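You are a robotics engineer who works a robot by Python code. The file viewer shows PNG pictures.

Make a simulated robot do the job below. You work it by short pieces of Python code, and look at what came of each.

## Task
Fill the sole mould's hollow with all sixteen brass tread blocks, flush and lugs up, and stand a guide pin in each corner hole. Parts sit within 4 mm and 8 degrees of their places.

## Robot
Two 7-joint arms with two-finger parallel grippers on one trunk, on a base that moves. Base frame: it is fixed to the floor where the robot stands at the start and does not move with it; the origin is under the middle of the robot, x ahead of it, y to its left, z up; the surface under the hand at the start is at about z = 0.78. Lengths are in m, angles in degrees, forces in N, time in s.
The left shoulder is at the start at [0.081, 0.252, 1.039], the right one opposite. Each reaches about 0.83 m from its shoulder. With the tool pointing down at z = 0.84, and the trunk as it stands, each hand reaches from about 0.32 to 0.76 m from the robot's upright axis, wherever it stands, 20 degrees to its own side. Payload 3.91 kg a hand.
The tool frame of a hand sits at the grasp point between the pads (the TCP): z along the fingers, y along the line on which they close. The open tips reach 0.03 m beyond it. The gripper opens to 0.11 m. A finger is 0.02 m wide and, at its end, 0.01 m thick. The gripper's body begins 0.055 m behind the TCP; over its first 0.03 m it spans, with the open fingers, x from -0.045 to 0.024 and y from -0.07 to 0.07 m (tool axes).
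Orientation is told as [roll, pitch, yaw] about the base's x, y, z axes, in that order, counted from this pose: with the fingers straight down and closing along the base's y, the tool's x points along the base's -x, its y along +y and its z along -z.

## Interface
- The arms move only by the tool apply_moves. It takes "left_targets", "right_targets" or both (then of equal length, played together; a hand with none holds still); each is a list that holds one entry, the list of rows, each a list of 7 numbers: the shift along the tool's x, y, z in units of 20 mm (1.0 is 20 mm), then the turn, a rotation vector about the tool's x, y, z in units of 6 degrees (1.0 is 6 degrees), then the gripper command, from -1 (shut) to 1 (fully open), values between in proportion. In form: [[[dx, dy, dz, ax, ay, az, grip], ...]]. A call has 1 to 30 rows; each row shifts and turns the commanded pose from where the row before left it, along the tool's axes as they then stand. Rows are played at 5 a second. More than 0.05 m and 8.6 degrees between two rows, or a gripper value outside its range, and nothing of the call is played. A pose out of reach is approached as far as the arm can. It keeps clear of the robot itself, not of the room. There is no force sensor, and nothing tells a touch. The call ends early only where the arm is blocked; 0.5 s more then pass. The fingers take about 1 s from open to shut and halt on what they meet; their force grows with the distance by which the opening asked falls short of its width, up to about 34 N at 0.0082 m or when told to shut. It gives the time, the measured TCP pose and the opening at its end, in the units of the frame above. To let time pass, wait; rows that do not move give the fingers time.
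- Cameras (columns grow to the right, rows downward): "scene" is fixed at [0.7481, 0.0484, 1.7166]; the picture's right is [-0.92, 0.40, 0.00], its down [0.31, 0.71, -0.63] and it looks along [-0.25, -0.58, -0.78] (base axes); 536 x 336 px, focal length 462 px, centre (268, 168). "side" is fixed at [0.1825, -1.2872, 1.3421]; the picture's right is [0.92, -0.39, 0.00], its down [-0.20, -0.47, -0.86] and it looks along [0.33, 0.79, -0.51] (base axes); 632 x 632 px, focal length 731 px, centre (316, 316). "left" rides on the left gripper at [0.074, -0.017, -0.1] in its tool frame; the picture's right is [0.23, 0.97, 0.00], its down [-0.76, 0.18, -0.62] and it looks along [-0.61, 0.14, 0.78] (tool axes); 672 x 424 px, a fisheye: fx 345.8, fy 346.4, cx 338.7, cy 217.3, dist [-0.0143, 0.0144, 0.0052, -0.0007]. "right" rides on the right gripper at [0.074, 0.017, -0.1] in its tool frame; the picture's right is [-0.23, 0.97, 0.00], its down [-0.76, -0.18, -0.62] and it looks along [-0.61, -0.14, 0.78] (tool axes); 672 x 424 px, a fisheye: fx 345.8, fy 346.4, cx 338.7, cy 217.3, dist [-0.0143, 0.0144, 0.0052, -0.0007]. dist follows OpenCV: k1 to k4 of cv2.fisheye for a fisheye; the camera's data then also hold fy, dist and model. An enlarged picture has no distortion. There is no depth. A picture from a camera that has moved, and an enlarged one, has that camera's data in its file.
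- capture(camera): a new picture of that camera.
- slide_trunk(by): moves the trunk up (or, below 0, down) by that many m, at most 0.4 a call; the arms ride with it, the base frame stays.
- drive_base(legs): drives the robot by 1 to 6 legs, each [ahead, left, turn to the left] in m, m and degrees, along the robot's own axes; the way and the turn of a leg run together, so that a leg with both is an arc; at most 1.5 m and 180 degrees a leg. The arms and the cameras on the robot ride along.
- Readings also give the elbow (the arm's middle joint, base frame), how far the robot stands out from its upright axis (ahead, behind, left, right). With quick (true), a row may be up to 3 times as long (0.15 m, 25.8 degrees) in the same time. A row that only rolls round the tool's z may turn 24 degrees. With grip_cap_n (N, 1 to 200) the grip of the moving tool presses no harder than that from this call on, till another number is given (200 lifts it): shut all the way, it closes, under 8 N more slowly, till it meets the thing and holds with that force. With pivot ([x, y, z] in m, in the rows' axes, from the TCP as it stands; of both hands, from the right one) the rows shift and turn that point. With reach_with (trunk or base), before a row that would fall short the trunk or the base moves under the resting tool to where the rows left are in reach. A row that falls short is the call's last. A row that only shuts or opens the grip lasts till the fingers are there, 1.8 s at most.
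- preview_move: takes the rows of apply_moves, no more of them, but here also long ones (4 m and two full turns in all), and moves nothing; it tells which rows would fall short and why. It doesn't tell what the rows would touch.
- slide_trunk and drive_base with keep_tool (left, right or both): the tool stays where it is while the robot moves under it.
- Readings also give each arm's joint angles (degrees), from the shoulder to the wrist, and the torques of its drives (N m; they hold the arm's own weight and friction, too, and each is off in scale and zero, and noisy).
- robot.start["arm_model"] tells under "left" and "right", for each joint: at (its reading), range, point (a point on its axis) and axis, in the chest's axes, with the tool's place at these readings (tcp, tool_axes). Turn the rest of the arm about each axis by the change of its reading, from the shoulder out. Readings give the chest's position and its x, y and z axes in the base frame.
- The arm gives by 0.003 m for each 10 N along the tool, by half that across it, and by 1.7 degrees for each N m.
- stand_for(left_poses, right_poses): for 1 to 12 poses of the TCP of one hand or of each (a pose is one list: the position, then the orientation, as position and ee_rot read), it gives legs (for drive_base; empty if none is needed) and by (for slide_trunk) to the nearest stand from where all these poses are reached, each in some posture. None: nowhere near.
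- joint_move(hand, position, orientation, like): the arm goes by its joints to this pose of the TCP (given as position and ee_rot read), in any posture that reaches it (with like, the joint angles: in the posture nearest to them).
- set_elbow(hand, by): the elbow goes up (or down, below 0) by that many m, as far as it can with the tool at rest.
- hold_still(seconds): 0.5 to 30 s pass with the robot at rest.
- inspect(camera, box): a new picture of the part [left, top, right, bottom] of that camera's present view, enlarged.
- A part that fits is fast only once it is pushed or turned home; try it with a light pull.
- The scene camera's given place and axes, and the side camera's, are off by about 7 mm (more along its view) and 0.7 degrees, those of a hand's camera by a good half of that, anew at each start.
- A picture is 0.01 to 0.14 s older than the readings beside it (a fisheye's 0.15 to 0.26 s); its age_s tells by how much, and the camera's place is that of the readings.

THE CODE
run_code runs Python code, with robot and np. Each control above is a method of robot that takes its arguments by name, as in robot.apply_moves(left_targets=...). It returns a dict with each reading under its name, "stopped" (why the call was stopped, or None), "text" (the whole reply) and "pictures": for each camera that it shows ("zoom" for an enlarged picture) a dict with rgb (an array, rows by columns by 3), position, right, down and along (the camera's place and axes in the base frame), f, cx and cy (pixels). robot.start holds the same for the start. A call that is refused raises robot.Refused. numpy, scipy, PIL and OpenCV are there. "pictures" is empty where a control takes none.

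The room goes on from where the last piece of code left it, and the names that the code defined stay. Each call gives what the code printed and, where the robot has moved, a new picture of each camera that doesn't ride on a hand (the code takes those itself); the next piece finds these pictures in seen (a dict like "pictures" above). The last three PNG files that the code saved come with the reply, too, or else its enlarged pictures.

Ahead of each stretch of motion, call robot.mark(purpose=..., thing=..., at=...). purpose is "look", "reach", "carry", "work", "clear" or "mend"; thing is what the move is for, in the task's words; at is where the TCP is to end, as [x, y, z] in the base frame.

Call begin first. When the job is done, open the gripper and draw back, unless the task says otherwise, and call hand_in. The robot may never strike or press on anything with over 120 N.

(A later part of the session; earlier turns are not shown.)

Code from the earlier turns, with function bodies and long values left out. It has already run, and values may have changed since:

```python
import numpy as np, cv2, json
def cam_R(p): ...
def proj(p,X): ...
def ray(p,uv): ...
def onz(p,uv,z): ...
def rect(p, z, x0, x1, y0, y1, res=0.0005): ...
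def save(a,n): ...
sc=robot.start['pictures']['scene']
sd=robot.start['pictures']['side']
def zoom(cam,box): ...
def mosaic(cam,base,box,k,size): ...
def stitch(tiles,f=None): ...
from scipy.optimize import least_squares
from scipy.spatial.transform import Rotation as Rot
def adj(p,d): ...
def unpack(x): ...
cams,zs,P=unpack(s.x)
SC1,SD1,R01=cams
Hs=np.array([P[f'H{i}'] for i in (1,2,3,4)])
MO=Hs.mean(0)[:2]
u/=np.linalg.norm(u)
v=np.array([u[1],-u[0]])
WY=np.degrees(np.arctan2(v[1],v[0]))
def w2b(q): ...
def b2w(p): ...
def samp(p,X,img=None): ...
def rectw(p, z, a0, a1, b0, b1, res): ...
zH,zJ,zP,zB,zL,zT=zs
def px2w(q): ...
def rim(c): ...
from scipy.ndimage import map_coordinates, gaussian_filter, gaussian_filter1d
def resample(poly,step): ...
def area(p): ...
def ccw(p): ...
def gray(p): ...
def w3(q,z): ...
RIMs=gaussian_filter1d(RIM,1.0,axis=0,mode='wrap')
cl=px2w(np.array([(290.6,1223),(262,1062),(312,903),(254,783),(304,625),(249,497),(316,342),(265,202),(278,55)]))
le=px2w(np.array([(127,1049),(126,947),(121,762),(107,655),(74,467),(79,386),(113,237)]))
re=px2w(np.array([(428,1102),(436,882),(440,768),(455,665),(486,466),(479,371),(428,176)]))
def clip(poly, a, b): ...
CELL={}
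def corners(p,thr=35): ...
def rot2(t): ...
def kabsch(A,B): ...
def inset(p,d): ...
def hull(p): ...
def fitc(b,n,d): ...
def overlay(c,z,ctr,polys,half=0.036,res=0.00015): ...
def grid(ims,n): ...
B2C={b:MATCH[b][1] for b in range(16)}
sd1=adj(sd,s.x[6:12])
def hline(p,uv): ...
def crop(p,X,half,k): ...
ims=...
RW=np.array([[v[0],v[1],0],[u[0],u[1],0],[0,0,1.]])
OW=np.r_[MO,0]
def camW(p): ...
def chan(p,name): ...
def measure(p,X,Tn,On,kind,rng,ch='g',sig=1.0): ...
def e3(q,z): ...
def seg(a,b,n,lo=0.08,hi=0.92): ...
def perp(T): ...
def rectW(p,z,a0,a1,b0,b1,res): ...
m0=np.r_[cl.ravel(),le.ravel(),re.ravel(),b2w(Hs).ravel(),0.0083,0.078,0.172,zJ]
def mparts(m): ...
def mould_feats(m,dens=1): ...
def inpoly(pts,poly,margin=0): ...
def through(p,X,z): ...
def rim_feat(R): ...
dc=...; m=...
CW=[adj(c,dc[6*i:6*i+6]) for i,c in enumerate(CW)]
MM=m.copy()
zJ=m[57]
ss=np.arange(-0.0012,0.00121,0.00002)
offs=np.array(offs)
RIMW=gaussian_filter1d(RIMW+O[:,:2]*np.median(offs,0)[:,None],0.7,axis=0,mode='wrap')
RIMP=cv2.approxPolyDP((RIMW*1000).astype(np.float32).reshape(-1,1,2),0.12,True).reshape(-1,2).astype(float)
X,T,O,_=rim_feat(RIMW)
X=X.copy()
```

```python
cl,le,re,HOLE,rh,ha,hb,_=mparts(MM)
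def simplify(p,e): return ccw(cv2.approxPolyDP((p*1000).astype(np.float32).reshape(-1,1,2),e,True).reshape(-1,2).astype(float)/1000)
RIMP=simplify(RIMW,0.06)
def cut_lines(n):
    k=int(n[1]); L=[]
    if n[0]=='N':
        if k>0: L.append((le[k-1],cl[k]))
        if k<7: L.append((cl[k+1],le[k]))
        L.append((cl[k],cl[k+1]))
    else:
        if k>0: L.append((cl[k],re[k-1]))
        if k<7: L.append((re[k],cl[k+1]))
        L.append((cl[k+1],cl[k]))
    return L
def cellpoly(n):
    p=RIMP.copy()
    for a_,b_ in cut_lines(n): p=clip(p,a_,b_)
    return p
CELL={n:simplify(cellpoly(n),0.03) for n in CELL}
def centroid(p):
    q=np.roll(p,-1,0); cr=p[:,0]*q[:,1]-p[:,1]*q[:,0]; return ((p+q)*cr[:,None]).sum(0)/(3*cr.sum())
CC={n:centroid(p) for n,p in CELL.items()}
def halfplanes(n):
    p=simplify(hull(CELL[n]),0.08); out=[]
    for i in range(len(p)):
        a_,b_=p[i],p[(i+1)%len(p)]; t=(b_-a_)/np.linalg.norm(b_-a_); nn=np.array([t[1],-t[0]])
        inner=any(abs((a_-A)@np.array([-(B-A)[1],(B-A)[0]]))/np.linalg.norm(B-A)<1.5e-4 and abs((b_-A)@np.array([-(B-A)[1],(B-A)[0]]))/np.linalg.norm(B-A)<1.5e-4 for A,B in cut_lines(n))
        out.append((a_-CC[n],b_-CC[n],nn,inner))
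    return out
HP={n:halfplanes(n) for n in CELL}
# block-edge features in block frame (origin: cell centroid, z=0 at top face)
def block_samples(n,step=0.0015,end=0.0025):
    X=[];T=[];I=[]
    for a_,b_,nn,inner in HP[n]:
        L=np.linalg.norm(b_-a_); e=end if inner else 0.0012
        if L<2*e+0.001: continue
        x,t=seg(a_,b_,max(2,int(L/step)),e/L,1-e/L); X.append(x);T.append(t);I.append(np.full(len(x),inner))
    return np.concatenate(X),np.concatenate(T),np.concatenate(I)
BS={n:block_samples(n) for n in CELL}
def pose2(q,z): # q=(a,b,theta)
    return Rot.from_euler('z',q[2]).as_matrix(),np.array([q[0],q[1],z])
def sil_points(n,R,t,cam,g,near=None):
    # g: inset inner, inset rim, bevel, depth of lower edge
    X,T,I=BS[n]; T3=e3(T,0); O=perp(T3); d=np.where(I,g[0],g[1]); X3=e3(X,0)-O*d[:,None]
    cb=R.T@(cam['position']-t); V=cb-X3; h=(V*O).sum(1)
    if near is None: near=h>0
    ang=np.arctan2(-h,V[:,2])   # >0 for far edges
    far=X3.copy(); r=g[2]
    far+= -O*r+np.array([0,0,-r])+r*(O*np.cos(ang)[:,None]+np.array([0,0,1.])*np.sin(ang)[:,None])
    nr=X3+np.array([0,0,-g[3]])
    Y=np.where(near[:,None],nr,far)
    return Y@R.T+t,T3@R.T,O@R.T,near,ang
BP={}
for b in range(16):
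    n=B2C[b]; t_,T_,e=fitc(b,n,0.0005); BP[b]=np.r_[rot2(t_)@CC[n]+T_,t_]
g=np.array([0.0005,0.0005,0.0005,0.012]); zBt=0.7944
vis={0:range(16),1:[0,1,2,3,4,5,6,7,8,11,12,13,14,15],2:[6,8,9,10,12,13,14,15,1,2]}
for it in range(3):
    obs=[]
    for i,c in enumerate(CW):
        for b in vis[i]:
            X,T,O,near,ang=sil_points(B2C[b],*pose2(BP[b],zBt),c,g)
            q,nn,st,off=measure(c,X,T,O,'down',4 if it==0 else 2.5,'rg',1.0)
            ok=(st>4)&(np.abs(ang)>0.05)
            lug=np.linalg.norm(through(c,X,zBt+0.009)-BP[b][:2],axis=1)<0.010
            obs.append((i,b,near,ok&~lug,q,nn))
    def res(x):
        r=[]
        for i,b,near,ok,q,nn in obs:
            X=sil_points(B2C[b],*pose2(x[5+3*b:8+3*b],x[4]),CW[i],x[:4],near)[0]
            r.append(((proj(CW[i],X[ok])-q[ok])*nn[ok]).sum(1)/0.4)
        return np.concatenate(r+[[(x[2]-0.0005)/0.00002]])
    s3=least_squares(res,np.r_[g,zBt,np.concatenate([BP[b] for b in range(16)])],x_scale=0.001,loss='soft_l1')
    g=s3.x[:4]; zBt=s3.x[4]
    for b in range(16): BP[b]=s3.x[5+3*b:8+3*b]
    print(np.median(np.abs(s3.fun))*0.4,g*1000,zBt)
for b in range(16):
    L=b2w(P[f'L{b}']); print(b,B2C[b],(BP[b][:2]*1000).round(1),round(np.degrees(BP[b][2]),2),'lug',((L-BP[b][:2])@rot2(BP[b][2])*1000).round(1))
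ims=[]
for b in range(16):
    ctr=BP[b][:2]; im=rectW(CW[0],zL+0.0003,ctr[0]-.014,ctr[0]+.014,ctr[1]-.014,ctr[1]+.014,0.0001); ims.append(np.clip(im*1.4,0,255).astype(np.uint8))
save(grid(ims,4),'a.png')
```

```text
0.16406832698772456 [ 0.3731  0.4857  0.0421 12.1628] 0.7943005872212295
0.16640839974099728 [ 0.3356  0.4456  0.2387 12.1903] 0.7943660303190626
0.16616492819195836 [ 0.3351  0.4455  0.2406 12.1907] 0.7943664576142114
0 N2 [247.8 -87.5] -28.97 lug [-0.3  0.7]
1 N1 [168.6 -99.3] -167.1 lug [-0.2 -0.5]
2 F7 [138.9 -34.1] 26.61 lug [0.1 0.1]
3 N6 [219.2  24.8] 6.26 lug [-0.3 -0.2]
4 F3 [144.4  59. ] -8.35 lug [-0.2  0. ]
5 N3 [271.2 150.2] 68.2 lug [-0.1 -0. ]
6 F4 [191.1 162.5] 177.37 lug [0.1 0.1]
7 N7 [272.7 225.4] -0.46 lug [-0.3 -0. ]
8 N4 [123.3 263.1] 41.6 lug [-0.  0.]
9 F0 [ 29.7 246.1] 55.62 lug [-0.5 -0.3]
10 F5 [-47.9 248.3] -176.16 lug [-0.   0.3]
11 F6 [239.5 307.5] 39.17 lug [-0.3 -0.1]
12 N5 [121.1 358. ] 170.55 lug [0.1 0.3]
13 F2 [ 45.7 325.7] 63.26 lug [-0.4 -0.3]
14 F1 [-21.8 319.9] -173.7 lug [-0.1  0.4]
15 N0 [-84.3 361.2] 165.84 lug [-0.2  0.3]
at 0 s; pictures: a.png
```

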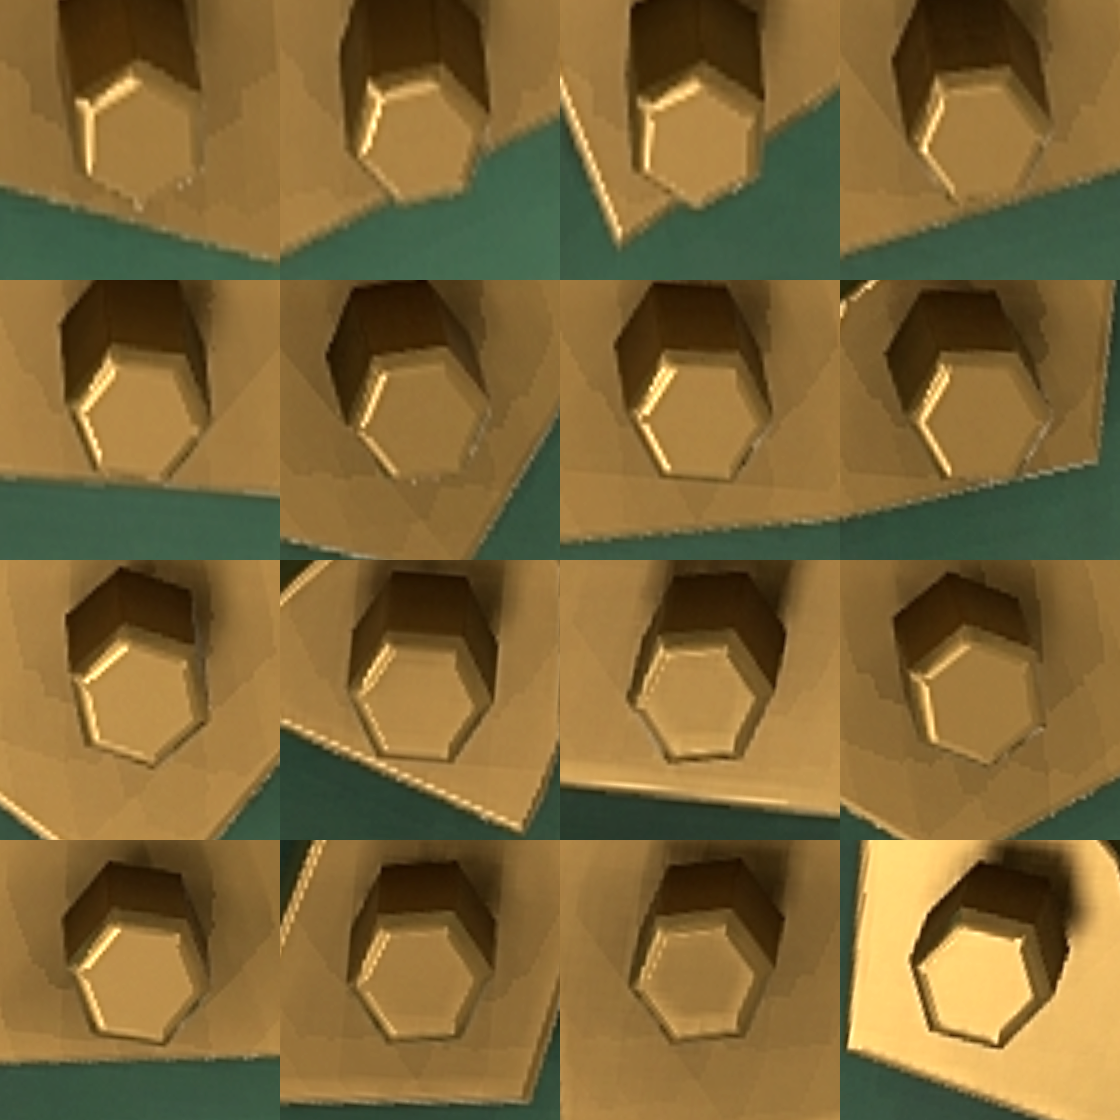

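```python
GB=g.copy()
PIN=np.array([b2w(P[f'P{i}']) for i in range(4)])
pts=np.array([BP[b][:2] for b in range(16)]+list(PIN)+list(HOLE)+list(CC.values()))
best=[]
for hd in (0,10,20.28,30,40):
    Rr=rot2(np.radians(hd)); bb=[]
    for ar in np.arange(-0.55,-0.33,0.01):
        for br in np.arange(0.0,0.5,0.01):
            q=(pts-[ar,br])@Rr; d=np.linalg.norm(q-[0.081,-0.252],axis=1); dax=np.linalg.norm(q,axis=1)
            if dax.min()>0.345 and d.min()>0.26: bb.append((d.max(),ar,br,d.min(),dax.min(),q[:,1].max(),q[:,0].min()))
    bb.sort(); print(hd,np.array(bb[0]))
D0=np.diag([-1.,1,-1])
def R_of(rpy): return Rot.from_euler('xyz',rpy,degrees=True).as_matrix()@D0
def rpy_of(R): return Rot.from_matrix(R@D0).as_euler('xyz',degrees=True)
def rows_between(p0,R0_,poses):
    rows=[]
    for p1,R1,gr in poses:
        rows.append([float(x) for x in np.r_[R0_.T@(p1-p0)/0.02,Rot.from_matrix(R0_.T@R1).as_rotvec(degrees=True)/6,gr]]); p0,R0_=p1,R1
    return rows
pR=np.array(robot.start['right_position']); RR=R_of(robot.start['right_ee_rot'])
r=robot.preview_move(right_targets=[rows_between(pR,RR,[(np.array([0.5,-0.3,0.9]),R_of([0,0,0]),1),(np.array([0.7,-0.3,0.83]),R_of([0,0,0]),1),(np.array([0.75,-0.3,0.83]),R_of([0,0,0]),1)])])
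print(r)
print(onz(sd1,[[75,450]],0.4),onz(sd1,[[75,450]],0.35))
```

```text
0 [ 0.6457 -0.43    0.34    0.2968  0.3464  0.0429  0.3457]
10 [ 0.614  -0.44    0.32    0.2657  0.3581 -0.019   0.2922]
20.28 [ 0.6125 -0.47    0.28    0.2604  0.3942 -0.0576  0.2343]
30 [ 0.6111 -0.51    0.27    0.2616  0.4354 -0.1339  0.1778]
40 [ 0.6129 -0.54    0.23    0.2644  0.4742 -0.1925  0.1209]
{'stopped': None, 'text': 'right hand would fall short: row 2, 3 (row 2: joint 2 at its end (1 is at the shoulder); short by 0.039 m and 0.0 degrees; no clear posture reaches the last pose from here; it does with the base 0.1 m ahead and 0.0 to the left; it does with the tool turned by [0.0, -30.0, 0.0] degrees about the base axes; with reach_with the robot looks for a place from which the rows are in reach)', 'right hand would fall short': 'row 2, 3 (row 2: joint 2 at its end (1 is at the shoulder); short by 0.039 m and 0.0 degrees; no clear posture reaches the last pose from here; it does with the base 0.1 m ahead and 0.0 to the left; it does with the tool turned by [0.0, -30.0, 0.0] degrees about the base axes; with reach_with the robot looks for a place from which the rows are in reach)', 'pictures': {}}
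[[ 0.1612 -0.1291  0.4   ]] [[ 0.1601 -0.0678  0.35  ]]
at 0 s; pictures: scene, side
```

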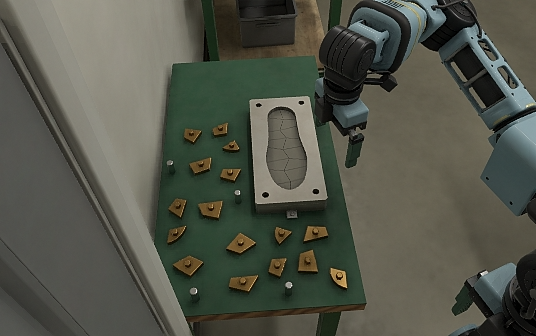

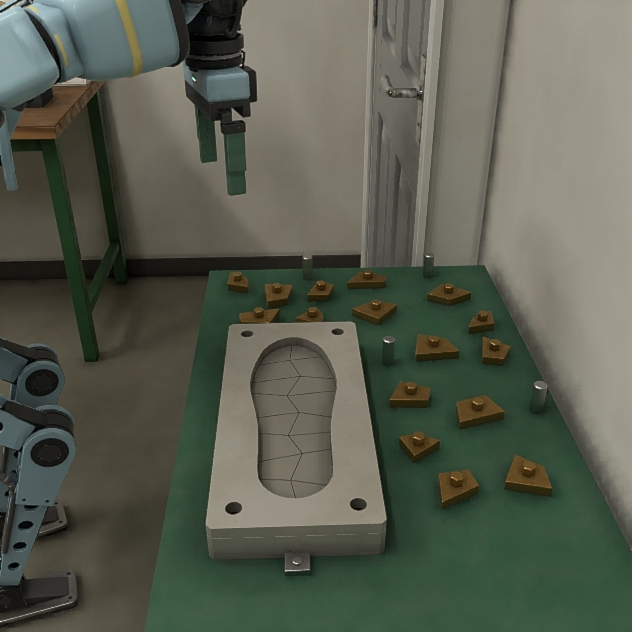

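```python
AM=robot.start['arm_model']
CHp=np.array(robot.start['chest position']); CHR=np.array(robot.start['chest axes']).T
def fk(q,hand='right',jac=False):
    M=AM[hand]; R=np.eye(3); t=np.zeros(3); ax=[];pt=[]
    for i in range(7):
        a_=np.array(M['axis'][i]); a_=a_/np.linalg.norm(a_); p_=np.array(M['point'][i])
        ax.append(R@a_); pt.append(R@p_+t)
        Ri=Rot.from_rotvec(a_*np.radians(q[i]-M['at'][i])).as_matrix()
        t=R@(p_-Ri@p_)+t; R=R@Ri
    p=CHR@(R@np.array(M['tcp'])+t)+CHp; Rt=CHR@R@np.array(M['tool_axes']).T
    ax=np.array(ax)@CHR.T; pt=np.array(pt)@CHR.T+CHp
    if jac: return p,Rt,np.concatenate([np.cross(ax,p-pt).T,ax.T]),pt
    return p,Rt,pt
print(fk(robot.start['right_joint angles'])[:2])
LIM=np.array(AM['right']['range'])
def ik(p,R,q0,hand='right',n=80,wn=0.1):
    q=np.array(q0,float); mid=LIM.mean(1); hw=(LIM[:,1]-LIM[:,0])/2
    for it in range(n):
        pp,RR_,J,pt=fk(q,hand,True); e=np.r_[p-pp,Rot.from_matrix(R@RR_.T).as_rotvec()*0.3]; J=J*np.r_[1,1,1,.3,.3,.3][:,None]
        Ji=J.T@np.linalg.inv(J@J.T+1e-5*np.eye(6)); dq=Ji@e
        if it<n-10: dq+=(np.eye(7)-Ji@J)@(-wn*((q-mid)/hw)**5)
        dq*=min(1,0.3/np.abs(dq).max()); q=np.clip(q+np.degrees(dq),LIM[:,0],LIM[:,1])
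    return q,np.linalg.norm(e),pt
q0=np.array([110,50,-60,80,100,-80,0.])
for xy in [(0.4,-0.46),(0.5,-0.3),(0.66,-0.3),(0.69,-0.3),(0.6,-0.0),(0.5,0.1),(0.35,0.0),(0.3,-0.1),(0.33,-0.25),(0.3,-0.5),(0.55,-0.6)]:
    for z in (0.826,0.89):
        q,e,pt=ik(np.r_[xy,z],R_of([0,0,0]),q0); print(xy,z,q.round(0),round(e,4),pt[3].round(2))
```

```text
(array([ 0.3999, -0.4629,  1.0571]), array([[-1.0001, -0.    , -0.0001],
       [-0.0001,  1.    , -0.0015],
       [ 0.0001, -0.0016, -1.0001]]))
(0.4, -0.46) 0.826 [ 95.  89. -65. 118.  88. -87.  29.] 0.0 [ 0.12 -0.58  1.03]
(0.4, -0.46) 0.89 [104.  88. -62. 118.  93. -97.  29.] 0.0 [ 0.12 -0.58  1.04]
(0.5, -0.3) 0.826 [117.  58. -85. 109.  86. -90.  51.] 0.0 [ 0.28 -0.52  1.02]
(0.5, -0.3) 0.89 [126.  58. -86. 108.  93. -95.  51.] 0.0 [ 0.28 -0.52  1.05]
(0.66, -0.3) 0.826 [119.  34. -85.  61.  85. -90.  27.] 0.0 [ 0.37 -0.41  1.02]
(0.66, -0.3) 0.89 [126.  34. -87.  61.  90. -95.  27.] 0.0 [ 0.37 -0.41  1.05]
(0.69, -0.3) 0.826 [119.  27. -82.  47.  83. -91.  20.] 0.0 [ 0.39 -0.37  1.01]
(0.69, -0.3) 0.89 [126.  26. -85.  46.  87. -96.  19.] 0.0 [ 0.39 -0.37  1.05]
(0.6, -0.0) 0.826 [121.   4. -89.  63.  87. -89.  59.] 0.0 [ 0.41 -0.25  1.02]
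(0.6, -0.0) 0.89 [128.   4. -89.  62.  93. -93.  58.] 0.0 [ 0.41 -0.25  1.06]
(0.5, 0.1) 0.826 [122.  -5. -92.  74.  89. -88.  79.] 0.0 [ 0.41 -0.19  1.03]
(0.5, 0.1) 0.89 [129.  -5. -90.  73.  95. -91.  78.] 0.0 [ 0.41 -0.19  1.07]
(0.35, 0.0) 0.826 [125.  14. -95. 121.  89. -85. 107.] 0.0 [ 0.41 -0.3   1.04]
(0.35, 0.0) 0.89 [133.  14. -90. 120.  99. -87. 106.] 0.0 [ 0.41 -0.3   1.09]
(0.3, -0.1) 0.826 [124.  31. -95. 142.  86. -87. 111.] 0.0 [ 0.38 -0.4   1.04]
(0.3, -0.1) 0.89 [133.  31. -88. 141. 100. -88. 110.] 0.0 [ 0.38 -0.4   1.09]
(0.33, -0.25) 0.826 [113.  66. -84. 144.  85. -91.  78.] 0.0084 [ 0.24 -0.54  1.01]
(0.33, -0.25) 0.89 [125.  66. -81. 144.  99. -95.  79.] 0.0044 [ 0.24 -0.54  1.05]
(0.3, -0.5) 0.826 [ 84. 111. -65. 129.  93. -72.  20.] 0.0 [ 0.01 -0.57  1.11]
(0.3, -0.5) 0.89 [ 85. 114. -54. 128. 102. -81.  18.] 0.0 [ 0.   -0.57  1.12]
(0.55, -0.6) 0.826 [113.  65. -76.  60.  84. -91.  -6.] 0.0 [ 0.25 -0.54  1.01]
(0.55, -0.6) 0.89 [122.  65. -79.  59.  85. -98.  -6.] 0.0 [ 0.25 -0.54  1.04]
at 0 s; pictures: none, as the robot has not moved
```

```python
from scipy.spatial.transform import Slerp
from scipy.interpolate import CubicSpline
def line_poses(p0,R0_,p1,R1,g0,g1,vmax=0.04,wmax=7.5,nmin=2):
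    ang=np.degrees(Rot.from_matrix(R0_.T@R1).magnitude()); L=np.linalg.norm(p1-p0)
    n=max(nmin,int(np.ceil(1.3*max(L/vmax,ang/wmax)))); t=np.arange(1,n+1)/n
    s_=0.5*t+0.5*(3*t**2-2*t**3); sl=Slerp([0,1],Rot.from_matrix([R0_,R1]))
    return [(p0+(p1-p0)*k,sl(min(k,1)).as_matrix(),g0+(g1-g0)*k) for k in s_]
pL=np.array(robot.start['left_position']); RL=R_of([0,0,0])
tgt=np.array([0.38,0.36,1.06])
rowsL=rows_between(pL,RL,line_poses(pL,RL,tgt,RL,1,1))
print(len(rowsL),robot.preview_move(left_targets=[rowsL])['text'])
```

```text
13 every row is in reach
at 0 s; pictures: scene, side
```

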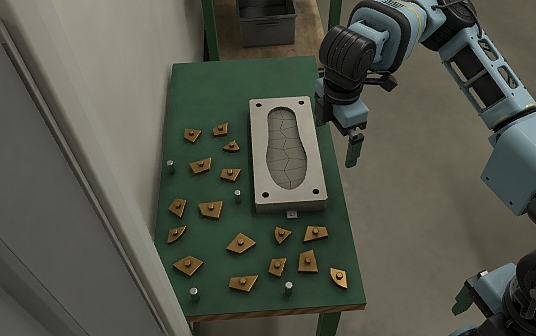

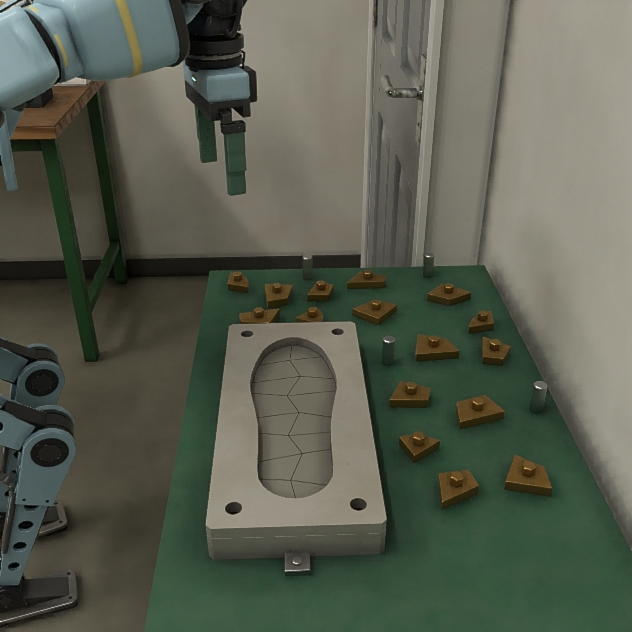

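```python
robot.mark(purpose='clear',thing='left hand, out of the way of the tread blocks',at=[float(x) for x in tgt])
r=robot.apply_moves(left_targets=[rowsL]); print(r['text'])
def rel(q,st): return rot2(-np.radians(st[2]))@(np.asarray(q)-st[:2])
ST=np.array([-0.411,0.342,0.0])
tests=[('B15',BP[15][:2],0.826,106),('B15',BP[15][:2],0.826,46),('B15',BP[15][:2],0.826,-74),('B10',BP[10][:2],0.826,-56),('B10',BP[10][:2],0.826,64),('H3',HOLE[2],0.86,0),('H2',HOLE[1],0.86,0),('N4',CC['N4'],0.87,0),('N7',CC['N7'],0.87,0),('P2',PIN[2],0.83,0),('B7',BP[7][:2],0.826,0),('P0',PIN[0],0.83,0),('B0',BP[0][:2],0.826,-29)]
for nm,q,z_,yaw in tests:
    pp=np.r_[rel(q,ST),z_]
    t=robot.preview_move(right_targets=[rows_between(pR,RR,[(pp,R_of([0,0,yaw-ST[2]]),1)])])['text']
    print(nm,pp.round(2),yaw,ik(pp,R_of([0,0,yaw]),q0)[0].round(0),t[:330])
```

```text
time: 3.1
left_position: [0.3791, 0.3577, 1.0593]
left_ee_rot: [0.0, 0.0, 0.0]
left_width: 0.11
left_joint angles: [154.3, 71.9, -84.2, 118.1, 116.8, -115.2, 52.9]
left_joint torques: [8.75, -6.18, 7.43, -3.14, 0.02, -0.09, 0.13]
left_elbow: [0.1924, 0.5573, 1.1088]
right_position: [0.3999, -0.4627, 1.0576]
right_ee_rot: [0.0, 0.0, 0.1]
right_width: 0.11
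right_joint angles: [30.9, 112.3, 22.8, 105.2, 117.2, -101.7, 23.1]
right_joint torques: [7.19, 13.82, 7.43, -2.99, 0.05, -0.03, -0.04]
right_elbow: [0.1156, -0.5538, 1.1712]
left joints allow a turn about the tool's z of: [220.0, -120.0]
trunk travel left (down, up): [-0.3, 0.214]
robot x, y, heading: [0.0025, 0.001, -0.1]
stands out: [0.449, 0.316, 0.628, 0.631]
chest position: [0.064, 0.0011, 1.0478]
chest axes: [[0.8317, 0.0, -0.5552], [0.0, 1.0, 0.0001], [0.5552, -0.0001, 0.8317]]
B15 [0.33 0.02 0.83] 106 [125.   9. -95. 121.  89. -85.   6.] right hand would fall short: row 1 (row 1: joint 2 at its end (1 is at the shoulder); short by 0.135 m and 26.0 degrees; another posture of the arm reaches the last pose; with reach_with the robot looks for a place from which the rows are in reach)
B15 [0.33 0.02 0.83] 46 [125.   9. -95. 121.  89. -85.  66.] right hand would fall short: row 1 (row 1: joint 2 at its end (1 is at the shoulder); short by 0.136 m and 11.0 degrees; another posture of the arm reaches the last pose; with reach_with the robot looks for a place from which the rows are in reach)
B15 [0.33 0.02 0.83] -74 [  94.    5.  -71.  121.   71. -115.  172.] right hand would fall short: row 1 (row 1: joint 2 at its end (1 is at the shoulder); short by 0.136 m and 18.0 degrees; another posture of the arm reaches the last pose; with reach_with the robot looks for a place from which the rows are in reach)
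B10 [ 0.36 -0.09  0.83] -56 [122.  32. -92. 130.  86. -88. 155.] right hand would fall short: row 1 (row 1: joint 2 at its end (1 is at the shoulder); short by 0.009 m and 1.0 degrees; another posture of the arm reaches the last pose; with reach_with the robot looks for a place from which the rows are in reach)
B10 [ 0.36 -0.09  0.83] 64 [124.  32. -94. 130.  87. -87.  35.] right hand would fall short: row 1 (row 1: joint 2 at its end (1 is at the shoulder); short by 0.009 m and 1.0 degrees; another posture of the arm reaches the last pose; with reach_with the robot looks for a place from which the rows are in reach)
H3 [ 0.35 -0.19  0.86] 0 [125.  52. -89. 140.  92. -91.  88.] every row is in reach
H2 [ 0.35 -0.5   0.86] 0 [ 87. 102. -56. 122.  95. -85.  22.] every row is in reach
N4 [ 0.38 -0.32  0.87] 0 [116.  75. -77. 133.  92. -96.  58.] every row is in reach
N7 [ 0.39 -0.22  0.87] 0 [125.  56. -87. 132.  93. -93.  76.] every row is in reach
P2 [0.63 0.04 0.83] 0 [120. -10. -85.  38.  83. -91.  48.] right hand would fall short: row 1 (row 1: joint 2 at its end (1 is at the shoulder); short by 0.23 m and 0.0 degrees; another posture of the arm reaches the last pose; with reach_with the robot looks for a place from which the rows are in reach)
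B7 [ 0.68 -0.12  0.83] 0 [119.   8. -84.  42.  83. -91.  35.] right hand would fall short: row 1 (row 1: joint 2 at its end (1 is at the shoulder); short by 0.135 m and 0.0 degrees; another posture of the arm reaches the last pose; with reach_with the robot looks for a place from which the rows are in reach)
P0 [ 0.71 -0.31  0.83] 0 [119.  22. -80.  36.  81. -91.  13.] right hand would fall short: row 1 (row 1: joint 2 at its end (1 is at the shoulder); short by 0.045 m and 0.0 degrees; another posture of the arm reaches the last pose; with reach_with the robot looks for a place from which the rows are in reach)
B0 [ 0.66 -0.43  0.83] -29 [118.  41. -81.  50.  83. -91.  38.] every row is in reach
at 3 s; pictures: scene, side
```

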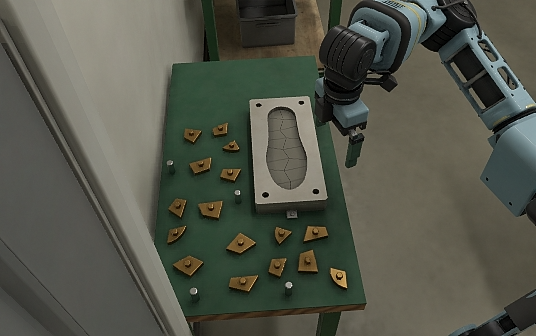

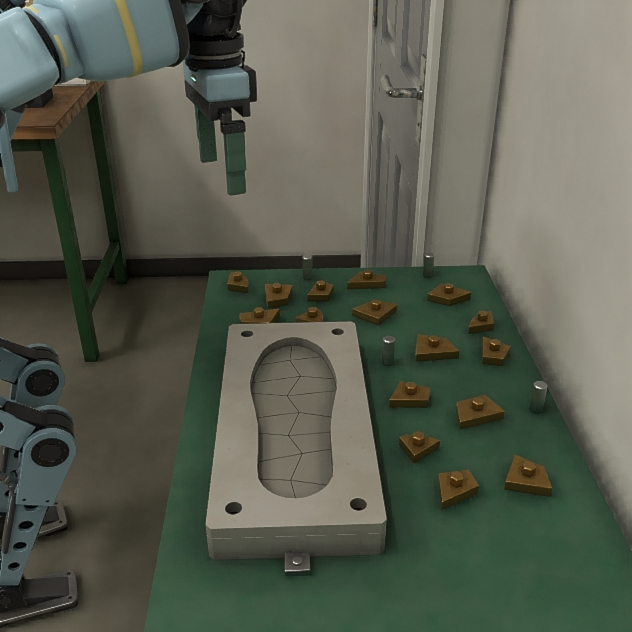

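```python
ST=np.array([-0.411,0.335,0.0])
d=w2b(ST[:2])-np.array([0.0025,0.001]); th=np.radians(WY+0.1)
V=np.array([[np.sin(th),-(1-np.cos(th))],[1-np.cos(th),np.sin(th)]])/th
leg=np.linalg.solve(V,d); print(d,leg)
robot.mark(purpose='reach',thing='stand before the sole mould',at=[float(x) for x in np.r_[w2b(ST[:2]+[0.40,-0.463]),1.058]])
r=robot.drive_base(legs=[[float(leg[0]),float(leg[1]),float(np.degrees(th))]]); print(r['text'])
print(b2w(np.array(r['robot x, y, heading'][:2])),b2w(np.array(r['right_position'])))
last=r
```

```text
[ 0.1383 -0.2131] [ 0.1744 -0.1866]
time: 5.8
left_position: [0.6168, -0.0044, 1.0594]
left_ee_rot: [0.0, -0.1, -20.0]
left_width: 0.11
left_joint angles: [154.2, 71.9, -84.1, 118.1, 116.8, -115.3, 52.9]
left_joint torques: [8.31, -6.6, 7.33, -3.14, 0.04, 0.07, 0.11]
left_elbow: [0.5126, 0.2487, 1.107]
right_position: [0.3556, -0.7831, 1.0593]
right_ee_rot: [0.0, 0.0, -20.2]
right_width: 0.11
right_joint angles: [30.9, 112.3, 22.8, 105.2, 117.2, -101.7, 23.1]
right_joint torques: [7.35, 14.09, 7.48, -3.11, 0.07, -0.03, -0.05]
right_elbow: [0.0577, -0.7723, 1.1723]
trunk travel left (down, up): [-0.298, 0.216]
robot x, y, heading: [0.1421, -0.2147, -20.1]
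stands out: [0.449, 0.316, 0.628, 0.631]
chest position: [0.1987, -0.2344, 1.0478]
chest axes: [[0.7812, -0.2852, -0.5553], [0.3431, 0.9393, 0.0002], [0.5216, -0.1906, 0.8316]]
[-0.4089  0.333 ] [-0.0116 -0.1261]
at 6 s; pictures: scene, side
```

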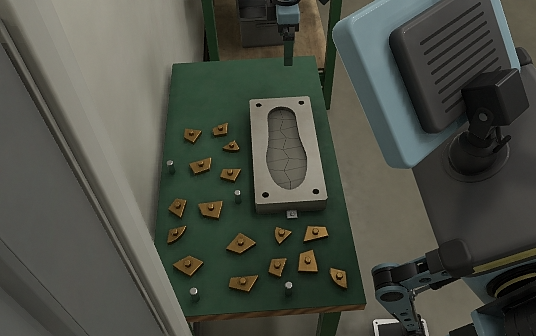

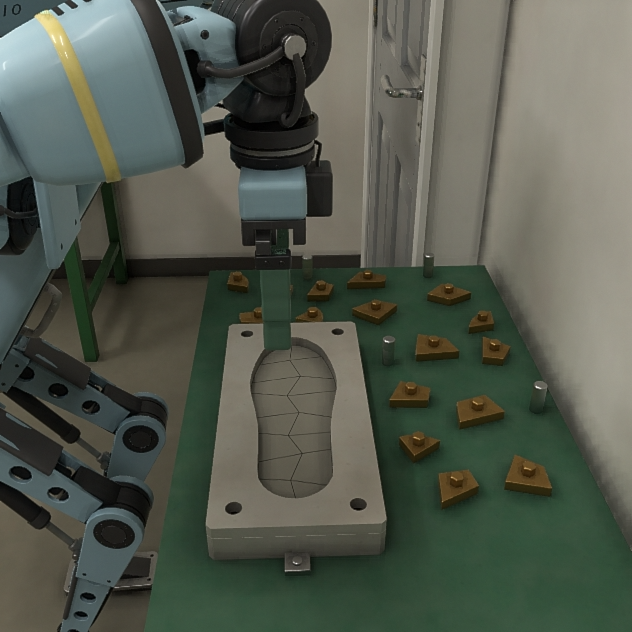

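```python
def handshot(boxes=None,f=1300):
    if boxes is None: boxes=[[l,t,l+170,t+170] for t in (0,140) for l in (60,200,340,480)]
    T=[zoom('right',b_) for b_ in boxes]
    p=camW(stitch(T,f)); p['cache']={}; p['tiles']=T
    p['valid']=p['rgb'].max(2)>0
    return p
h1=handshot(f=1100); print(h1['rgb'].shape,[round(t['f']) for t in h1['tiles']],h1['position'])
save(h1['rgb'],'a.png')
def fixshot(cam,X,half,i):
    base=dict(CW[i]); b0=(sc,sd)[i]; base.update(f=b0['f'],cx=b0['cx'],cy=b0['cy'])
    c=proj(base,np.array(X,float)); W_,H_=b0['rgb'].shape[1],b0['rgb'].shape[0]
    hw=half*W_/H_; l=np.clip(c[0]-hw,0,W_-2*hw); t=np.clip(c[1]-half,0,H_-2*half)
    z_=zoom(cam,[l,t,l+2*hw,t+2*half]); base.update(f=z_['f'],cx=z_['cx'],cy=z_['cy'],rgb=z_['rgb'],cache={}); return base
tw=np.r_[b2w(np.array(last['right_position'])),1.04]
s1=fixshot('side',tw,60,1); s2_=fixshot('scene',tw+[0,0.03,-0.01],30,0)
save(s1['rgb'],'b.png'); save(s2_['rgb'],'c.png')
```

```text
(1810, 3112, 3) [712, 1047, 1000, 600, 890, 1263, 1214, 771] [-0.0859 -0.1084  1.1571]
at 6 s; pictures: b.png, c.png
```

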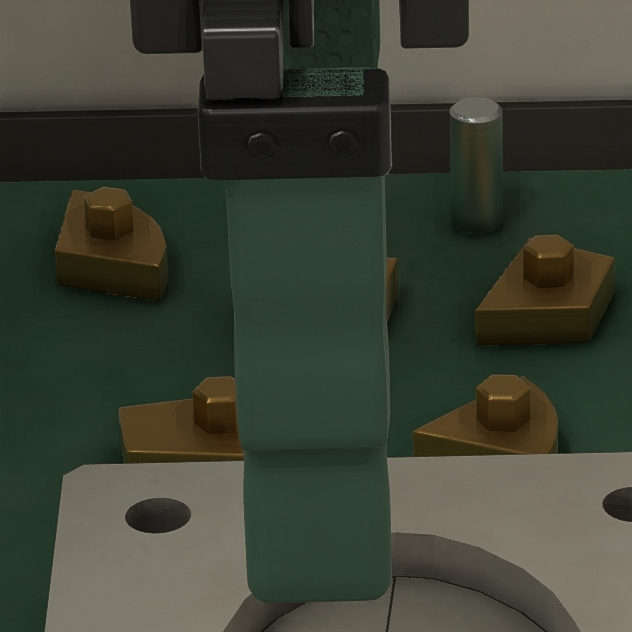

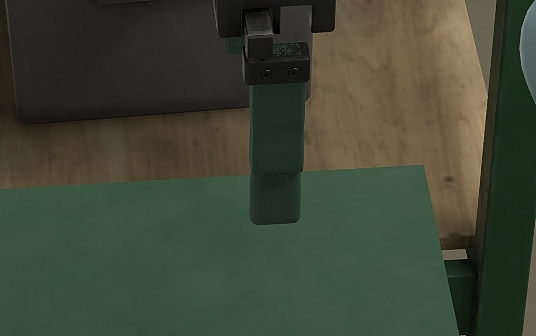

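```python
# nominal camera-in-tool
def toolW(r):
    return RW@(np.array(r['right_position'])-OW),RW@R_of(r['right_ee_rot'])
r0=robot.start['pictures']['right']
Mc=np.array([[-0.228,0.9736,-0.0],[-0.7614,-0.1783,-0.6232],[-0.6068,-0.1421,0.782]]); U,_,Vt=np.linalg.svd(Mc); Mc=U@Vt
HE={'t':np.array([0.074,0.017,-0.1]),'M':Mc}   # rows: right, down, along in tool axes
def cam_from_tool(p,tp,tR):
    q=dict(p); q['position']=tp+tR@HE['t']; q['right'],q['down'],q['along']=HE['M']@tR.T; return q
def tool_from_cam(c):
    R=cam_R(c).T@HE['M']; return c['position']-R@HE['t'],R
def box(x0,x1,y0,y1,z0,z1): return np.array([(x,y,z) for x in (x0,x1) for y in (y0,y1) for z in (z0,z1)])
def hit_box(o,X,lo,hi):
    d=X-o; d=np.where(np.abs(d)<1e-9,1e-9,d); t0=(lo-o)/d; t1=(hi-o)/d
    tn=np.minimum(t0,t1).max(1); tf=np.maximum(t0,t1).min(1); return (tn<tf)&(tn<1)&(tf>0)
def hand_hides(c,tp,tR,width,X,mg=0.0012):
    o=tR.T@(c['position']-tp); Y=(X-tp)@tR; w=width/2; h=np.zeros(len(X),bool)
    B=[((-0.048,-0.072,-0.14),(0.0245,0.072,-0.055))]
    for sg in (1,-1):
        for x,th_,z0_,z1_ in ((0.0105,0.010,-0.06,0.030),(0.0105,0.0145,-0.06,0.008),(0.013,0.018,-0.06,-0.034)):
            y=sorted((sg*w,sg*(w+th_))); B.append(((-x,y[0],z0_),(x,y[1],z1_)))
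    for lo,hi in B: h|=hit_box(o,Y,np.array(lo)-mg,np.array(hi)+mg)
    return h
def inimg(c,X,mg=12):
    uv=proj(c,X); H_,W_=c['rgb'].shape[:2]; ok=((X-c['position'])@c['along']>0.02)&(uv[:,0]>mg)&(uv[:,0]<W_-mg)&(uv[:,1]>mg)&(uv[:,1]<H_-mg)
    if 'valid' in c:
        if 'er' not in c['cache']: c['cache']['er']=cv2.erode(c['valid'].astype(np.uint8),np.ones((25,25),np.uint8))
        iu=np.clip(uv.astype(int),0,[W_-1,H_-1]); ok&=c['cache']['er'][iu[:,1],iu[:,0]]>0
    return ok
BT=0.013; LUGH=0.0107; zBt=float(zBt); zF=zH-BT
BPOLY={n:inset(simplify(hull(CELL[n]),0.08),0.0004)-CC[n] for n in CELL}
HEX=0.0072*np.stack([np.cos(np.arange(6)*np.pi/3),np.sin(np.arange(6)*np.pi/3)],-1)
def prism_hides(o,X,poly,R,t,z0_,z1_,mg):
    ob=R.T@(o-t); Y=(X-t)@R; d=Y-ob
    E=np.roll(poly,-1,0)-poly; Nn=np.stack([E[:,1],-E[:,0]],-1); Nn/=np.linalg.norm(Nn,axis=1)[:,None]+1e-12
    N3=np.concatenate([e3(Nn,0),[[0,0,1],[0,0,-1]]]); D=np.r_[(Nn*poly).sum(1),z1_,-z0_]+mg
    num=D-N3@ob; den=d@N3.T; tt=num/np.where(np.abs(den)<1e-12,1e-12,den)
    tn=np.where(den<0,tt,-np.inf).max(1); tf=np.where(den>=0,tt,np.inf).min(1)
    return (tn<tf)&(tn<1)&(tf>0)
def block_hides(c,X,n,R,t,mg=0.001,body=True):
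    h=prism_hides(c['position'],X,HEX,R,t,0,LUGH,mg)
    if body: h|=prism_hides(c['position'],X,BPOLY[n],R,t,-BT,0,mg)
    return h
ONTABLE={B2C[b]:BP[b].copy() for b in range(16)}; PLACED={}; PINS={i:np.r_[PIN[i],zP] for i in range(4)}
CIRC=0.0078*np.stack([np.cos(np.arange(12)*np.pi/6),np.sin(np.arange(12)*np.pi/6)],-1)
MOULDP=np.array([(ha,-hb),(ha,hb),(-ha,hb),(-ha,-hb)])
MF=mould_feats(MM,3); MF['rim']=rim_feat(RIMW)
def scene_hides(c,X,held=None,skip=None,placed_body=True):
    h=np.zeros(len(X),bool)
    for n,q in ONTABLE.items():
        if n!=skip: h|=block_hides(c,X,n,*pose2(q,zBt))
    for n,q in PLACED.items():
        if n!=skip: h|=block_hides(c,X,n,*pose2(q,zH),body=placed_body)
    for i,q in PINS.items():
        if ('P',i)!=skip: h|=prism_hides(c['position'],X,CIRC,np.eye(3),q,-0.04,0,0.001)
    if held is not None:
        if held[0]=='pin': h|=prism_hides(c['position'],X,CIRC,held[1],held[2],-0.04,0,0.002)
        else: h|=block_hides(c,X,*held,mg=0.002)
    return h
def gather(c,width,rng,held=None,table=True,sig=1.2,tool=None):
    tp,tR=tool if tool is not None else tool_from_cam(c); out=[]
    for k,(X,T,O,kind) in MF.items():
        ok=inimg(c,X)&~hand_hides(c,tp,tR,width,X)&~scene_hides(c,X,held,placed_body=(k=='line'))
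        if k=='line' and ok.any(): ok[ok]=inpoly(through(c,X[ok],zH),RIMP,0.002)
        if ok.sum()==0: continue
        q,nn,st,off=measure(c,X[ok],T[ok],O[ok],kind,rng,sig=sig); gd=st>5
        out.append((k,X[ok][gd],q[gd],nn[gd],1.0))
    if table:
        for n,qq in ONTABLE.items():
            R,t=pose2(qq,zBt); X,T,O,near,ang=sil_points(n,R,t,c,GB)
            ok=inimg(c,X)&(np.abs(ang)>0.05)
            if ok.sum()==0: continue
            ok&=~hand_hides(c,tp,tR,width,X)&~scene_hides(c,X,held,skip=n)&~block_hides(c,X,n,R,t,body=False)&~prism_hides(c['position'],X,MOULDP,np.eye(3),np.array([0,0,zH]),-0.05,0,0.001)
            if ok.sum()==0: continue
            q,nn,st,off=measure(c,X[ok],T[ok],O[ok],'down',rng,'rg',sig); gd=st>3
            out.append((n,X[ok][gd],q[gd],nn[gd],0.4))
    return out
def fitcam(c,width,rngs=(25,10,4,3),held=None,table=True,verbose=True,prior=(0.002,0.005),tool=None):
    c0=c; d=np.zeros(6)
    for rng in rngs:
        ob=gather(adj(c0,d),width,rng,held,table,sig=max(1.2,rng/8),tool=tool)
        X=np.concatenate([o[1] for o in ob]); q=np.concatenate([o[2] for o in ob]); nn=np.concatenate([o[3] for o in ob]); w=np.concatenate([np.full(len(o[1]),o[4]) for o in ob])
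        sc_=max(0.3,rng/8)
        f=lambda x: np.r_[((proj(adj(c0,x),X)-q)*nn).sum(1)*w/sc_,x[:3]/prior[0]*0.5,x[3:]/prior[1]*0.5]
        s_=least_squares(f,d,x_scale=0.001,loss='cauchy' if rng<8 else 'soft_l1'); d=s_.x
    c=adj(c0,d); c['obs']=ob; rr=s_.fun[:-6]*sc_/w
    try: sd_=np.sqrt(np.diag(np.linalg.inv(s_.jac.T@s_.jac)))
    except Exception: sd_=np.ones(6)
    c['sd']=sd_; c['inl']=np.mean(np.abs(rr)<1.0)
    if verbose: print('fitcam n',len(X),{o[0]:len(o[1]) for o in ob if len(o[1])},'med',np.median(np.abs(rr)).round(2),'inl',c['inl'].round(2),'shift mm',(d[:3]*1000).round(2),'deg',np.degrees(d[3:]).round(2),'sd',(sd_[:3]*1000).round(2))
    return c
def show(c,name,extra=(),scale=0.4,roi=None,gain=1.4):
    im=np.clip(c['rgb']*gain,0,255).astype(np.uint8); o=np.zeros(2)
    if roi is not None: im=im[roi[1]:roi[3],roi[0]:roi[2]]; o=np.array(roi[:2])
    im=cv2.resize(im,None,fx=scale,fy=scale,interpolation=cv2.INTER_AREA)
    for X,col in [(o_[1],(255,0,255)) for o_ in c.get('obs',[])]+list(extra):
        if len(X):
            for p_ in (proj(c,X)-o)*scale-0.5: cv2.circle(im,(int(p_[0]*16),int(p_[1]*16)),12,col,-1,cv2.LINE_AA,4)
    if name: save(im,name)
    return im
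c1=fitcam(h1,0.11)
tp,tR=tool_from_cam(c1); print(tp,rpy_of(tR)); print(toolW(last)[0],rpy_of(toolW(last)[1]))
tips=np.array([(x,y,0.03) for x in (-.01,.01) for y in (-.065,-.055,.055,.065)])@tR.T+tp
show(c1,'a.png',[(tips,(255,255,0))],0.45)
```

```text
fitcam n 3374 {'line': 924, 'hole': 384, 'outer': 465, 'rim': 668, 'N2': 107, 'N1': 75, 'F7': 74, 'N6': 65, 'F4': 95, 'N4': 90, 'F0': 68, 'F5': 88, 'F6': 98, 'N5': 96, 'F2': 47, 'F1': 30} med 0.16 inl 0.97 shift mm [-1.4   1.06  2.18] deg [-0.35  0.42  0.19] sd [0.04 0.03 0.02]
[-0.0139 -0.1242  1.0589] [-0.2566  0.3902  0.48  ]
[-0.0116 -0.1261  1.0593] [0.     0.     0.0847]
at 6 s; pictures: a.png
```

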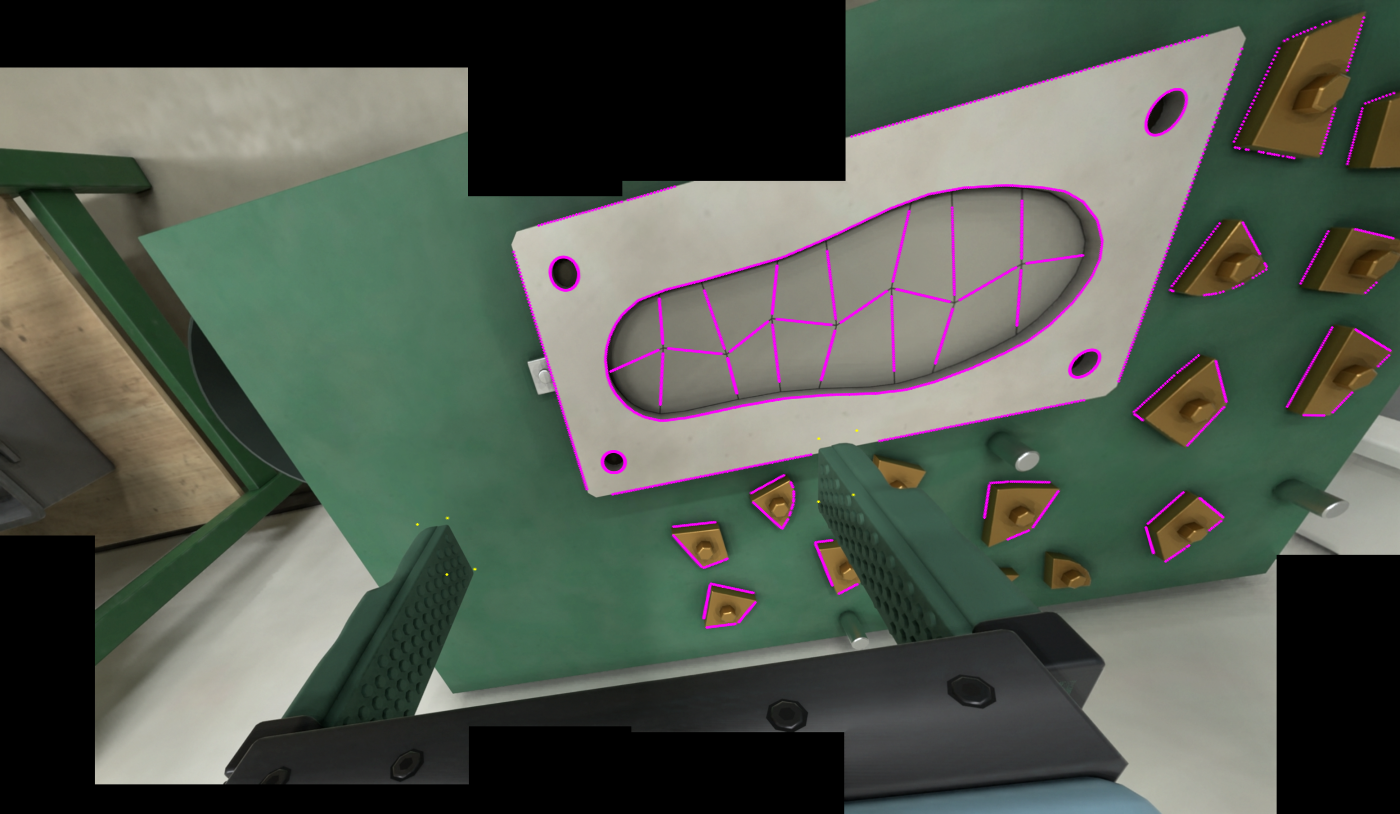

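```python
tRr=toolW(last)[1]
HE['M']=cam_R(c1)@tRr
tp,tR=tool_from_cam(c1); print(tp,rpy_of(tR))
def rect_tool(c,tp,tR,O,U,V,nu,nv,res):
    A,B=np.meshgrid((np.arange(nu)-nu/2+.5)*res,(np.arange(nv)-nv/2+.5)*res)
    X=(np.array(O)+A[...,None]*np.array(U)+B[...,None]*np.array(V))@tR.T+tp
    im=np.clip(samp(c,X)*2.2,0,255).astype(np.uint8).copy(); return im
ims=[]
za=zoom('right',[165,150,255,240]); zb=zoom('right',[425,115,515,205])
def like(c,z_): q=dict(c); q.update(f=z_['f'],cx=z_['cx'],cy=z_['cy'],rgb=z_['rgb'],cache={}); q.pop('valid',None); return q
for c,y in ((like(c1,za),-0.055),(like(c1,zb),0.055),(s1,-0.064),(s2_,0.064)):
    im=rect_tool(c,tp,tR,(0,y,0.02),(1,0,0),(0,0,1),500,600,0.00006)
    cv2.rectangle(im,(250-167,-5),(250+167,300+167),(255,255,0),1); ims.append(im)
save(grid(ims,4),'a.png'); save(grid([np.clip(za['rgb']*2.,0,255).astype(np.uint8),np.clip(zb['rgb']*2.,0,255).astype(np.uint8)],2),'b.png')
```

```text
[-0.0133 -0.1242  1.0593] [0.     0.     0.0847]
at 6 s; pictures: a.png, b.png
```

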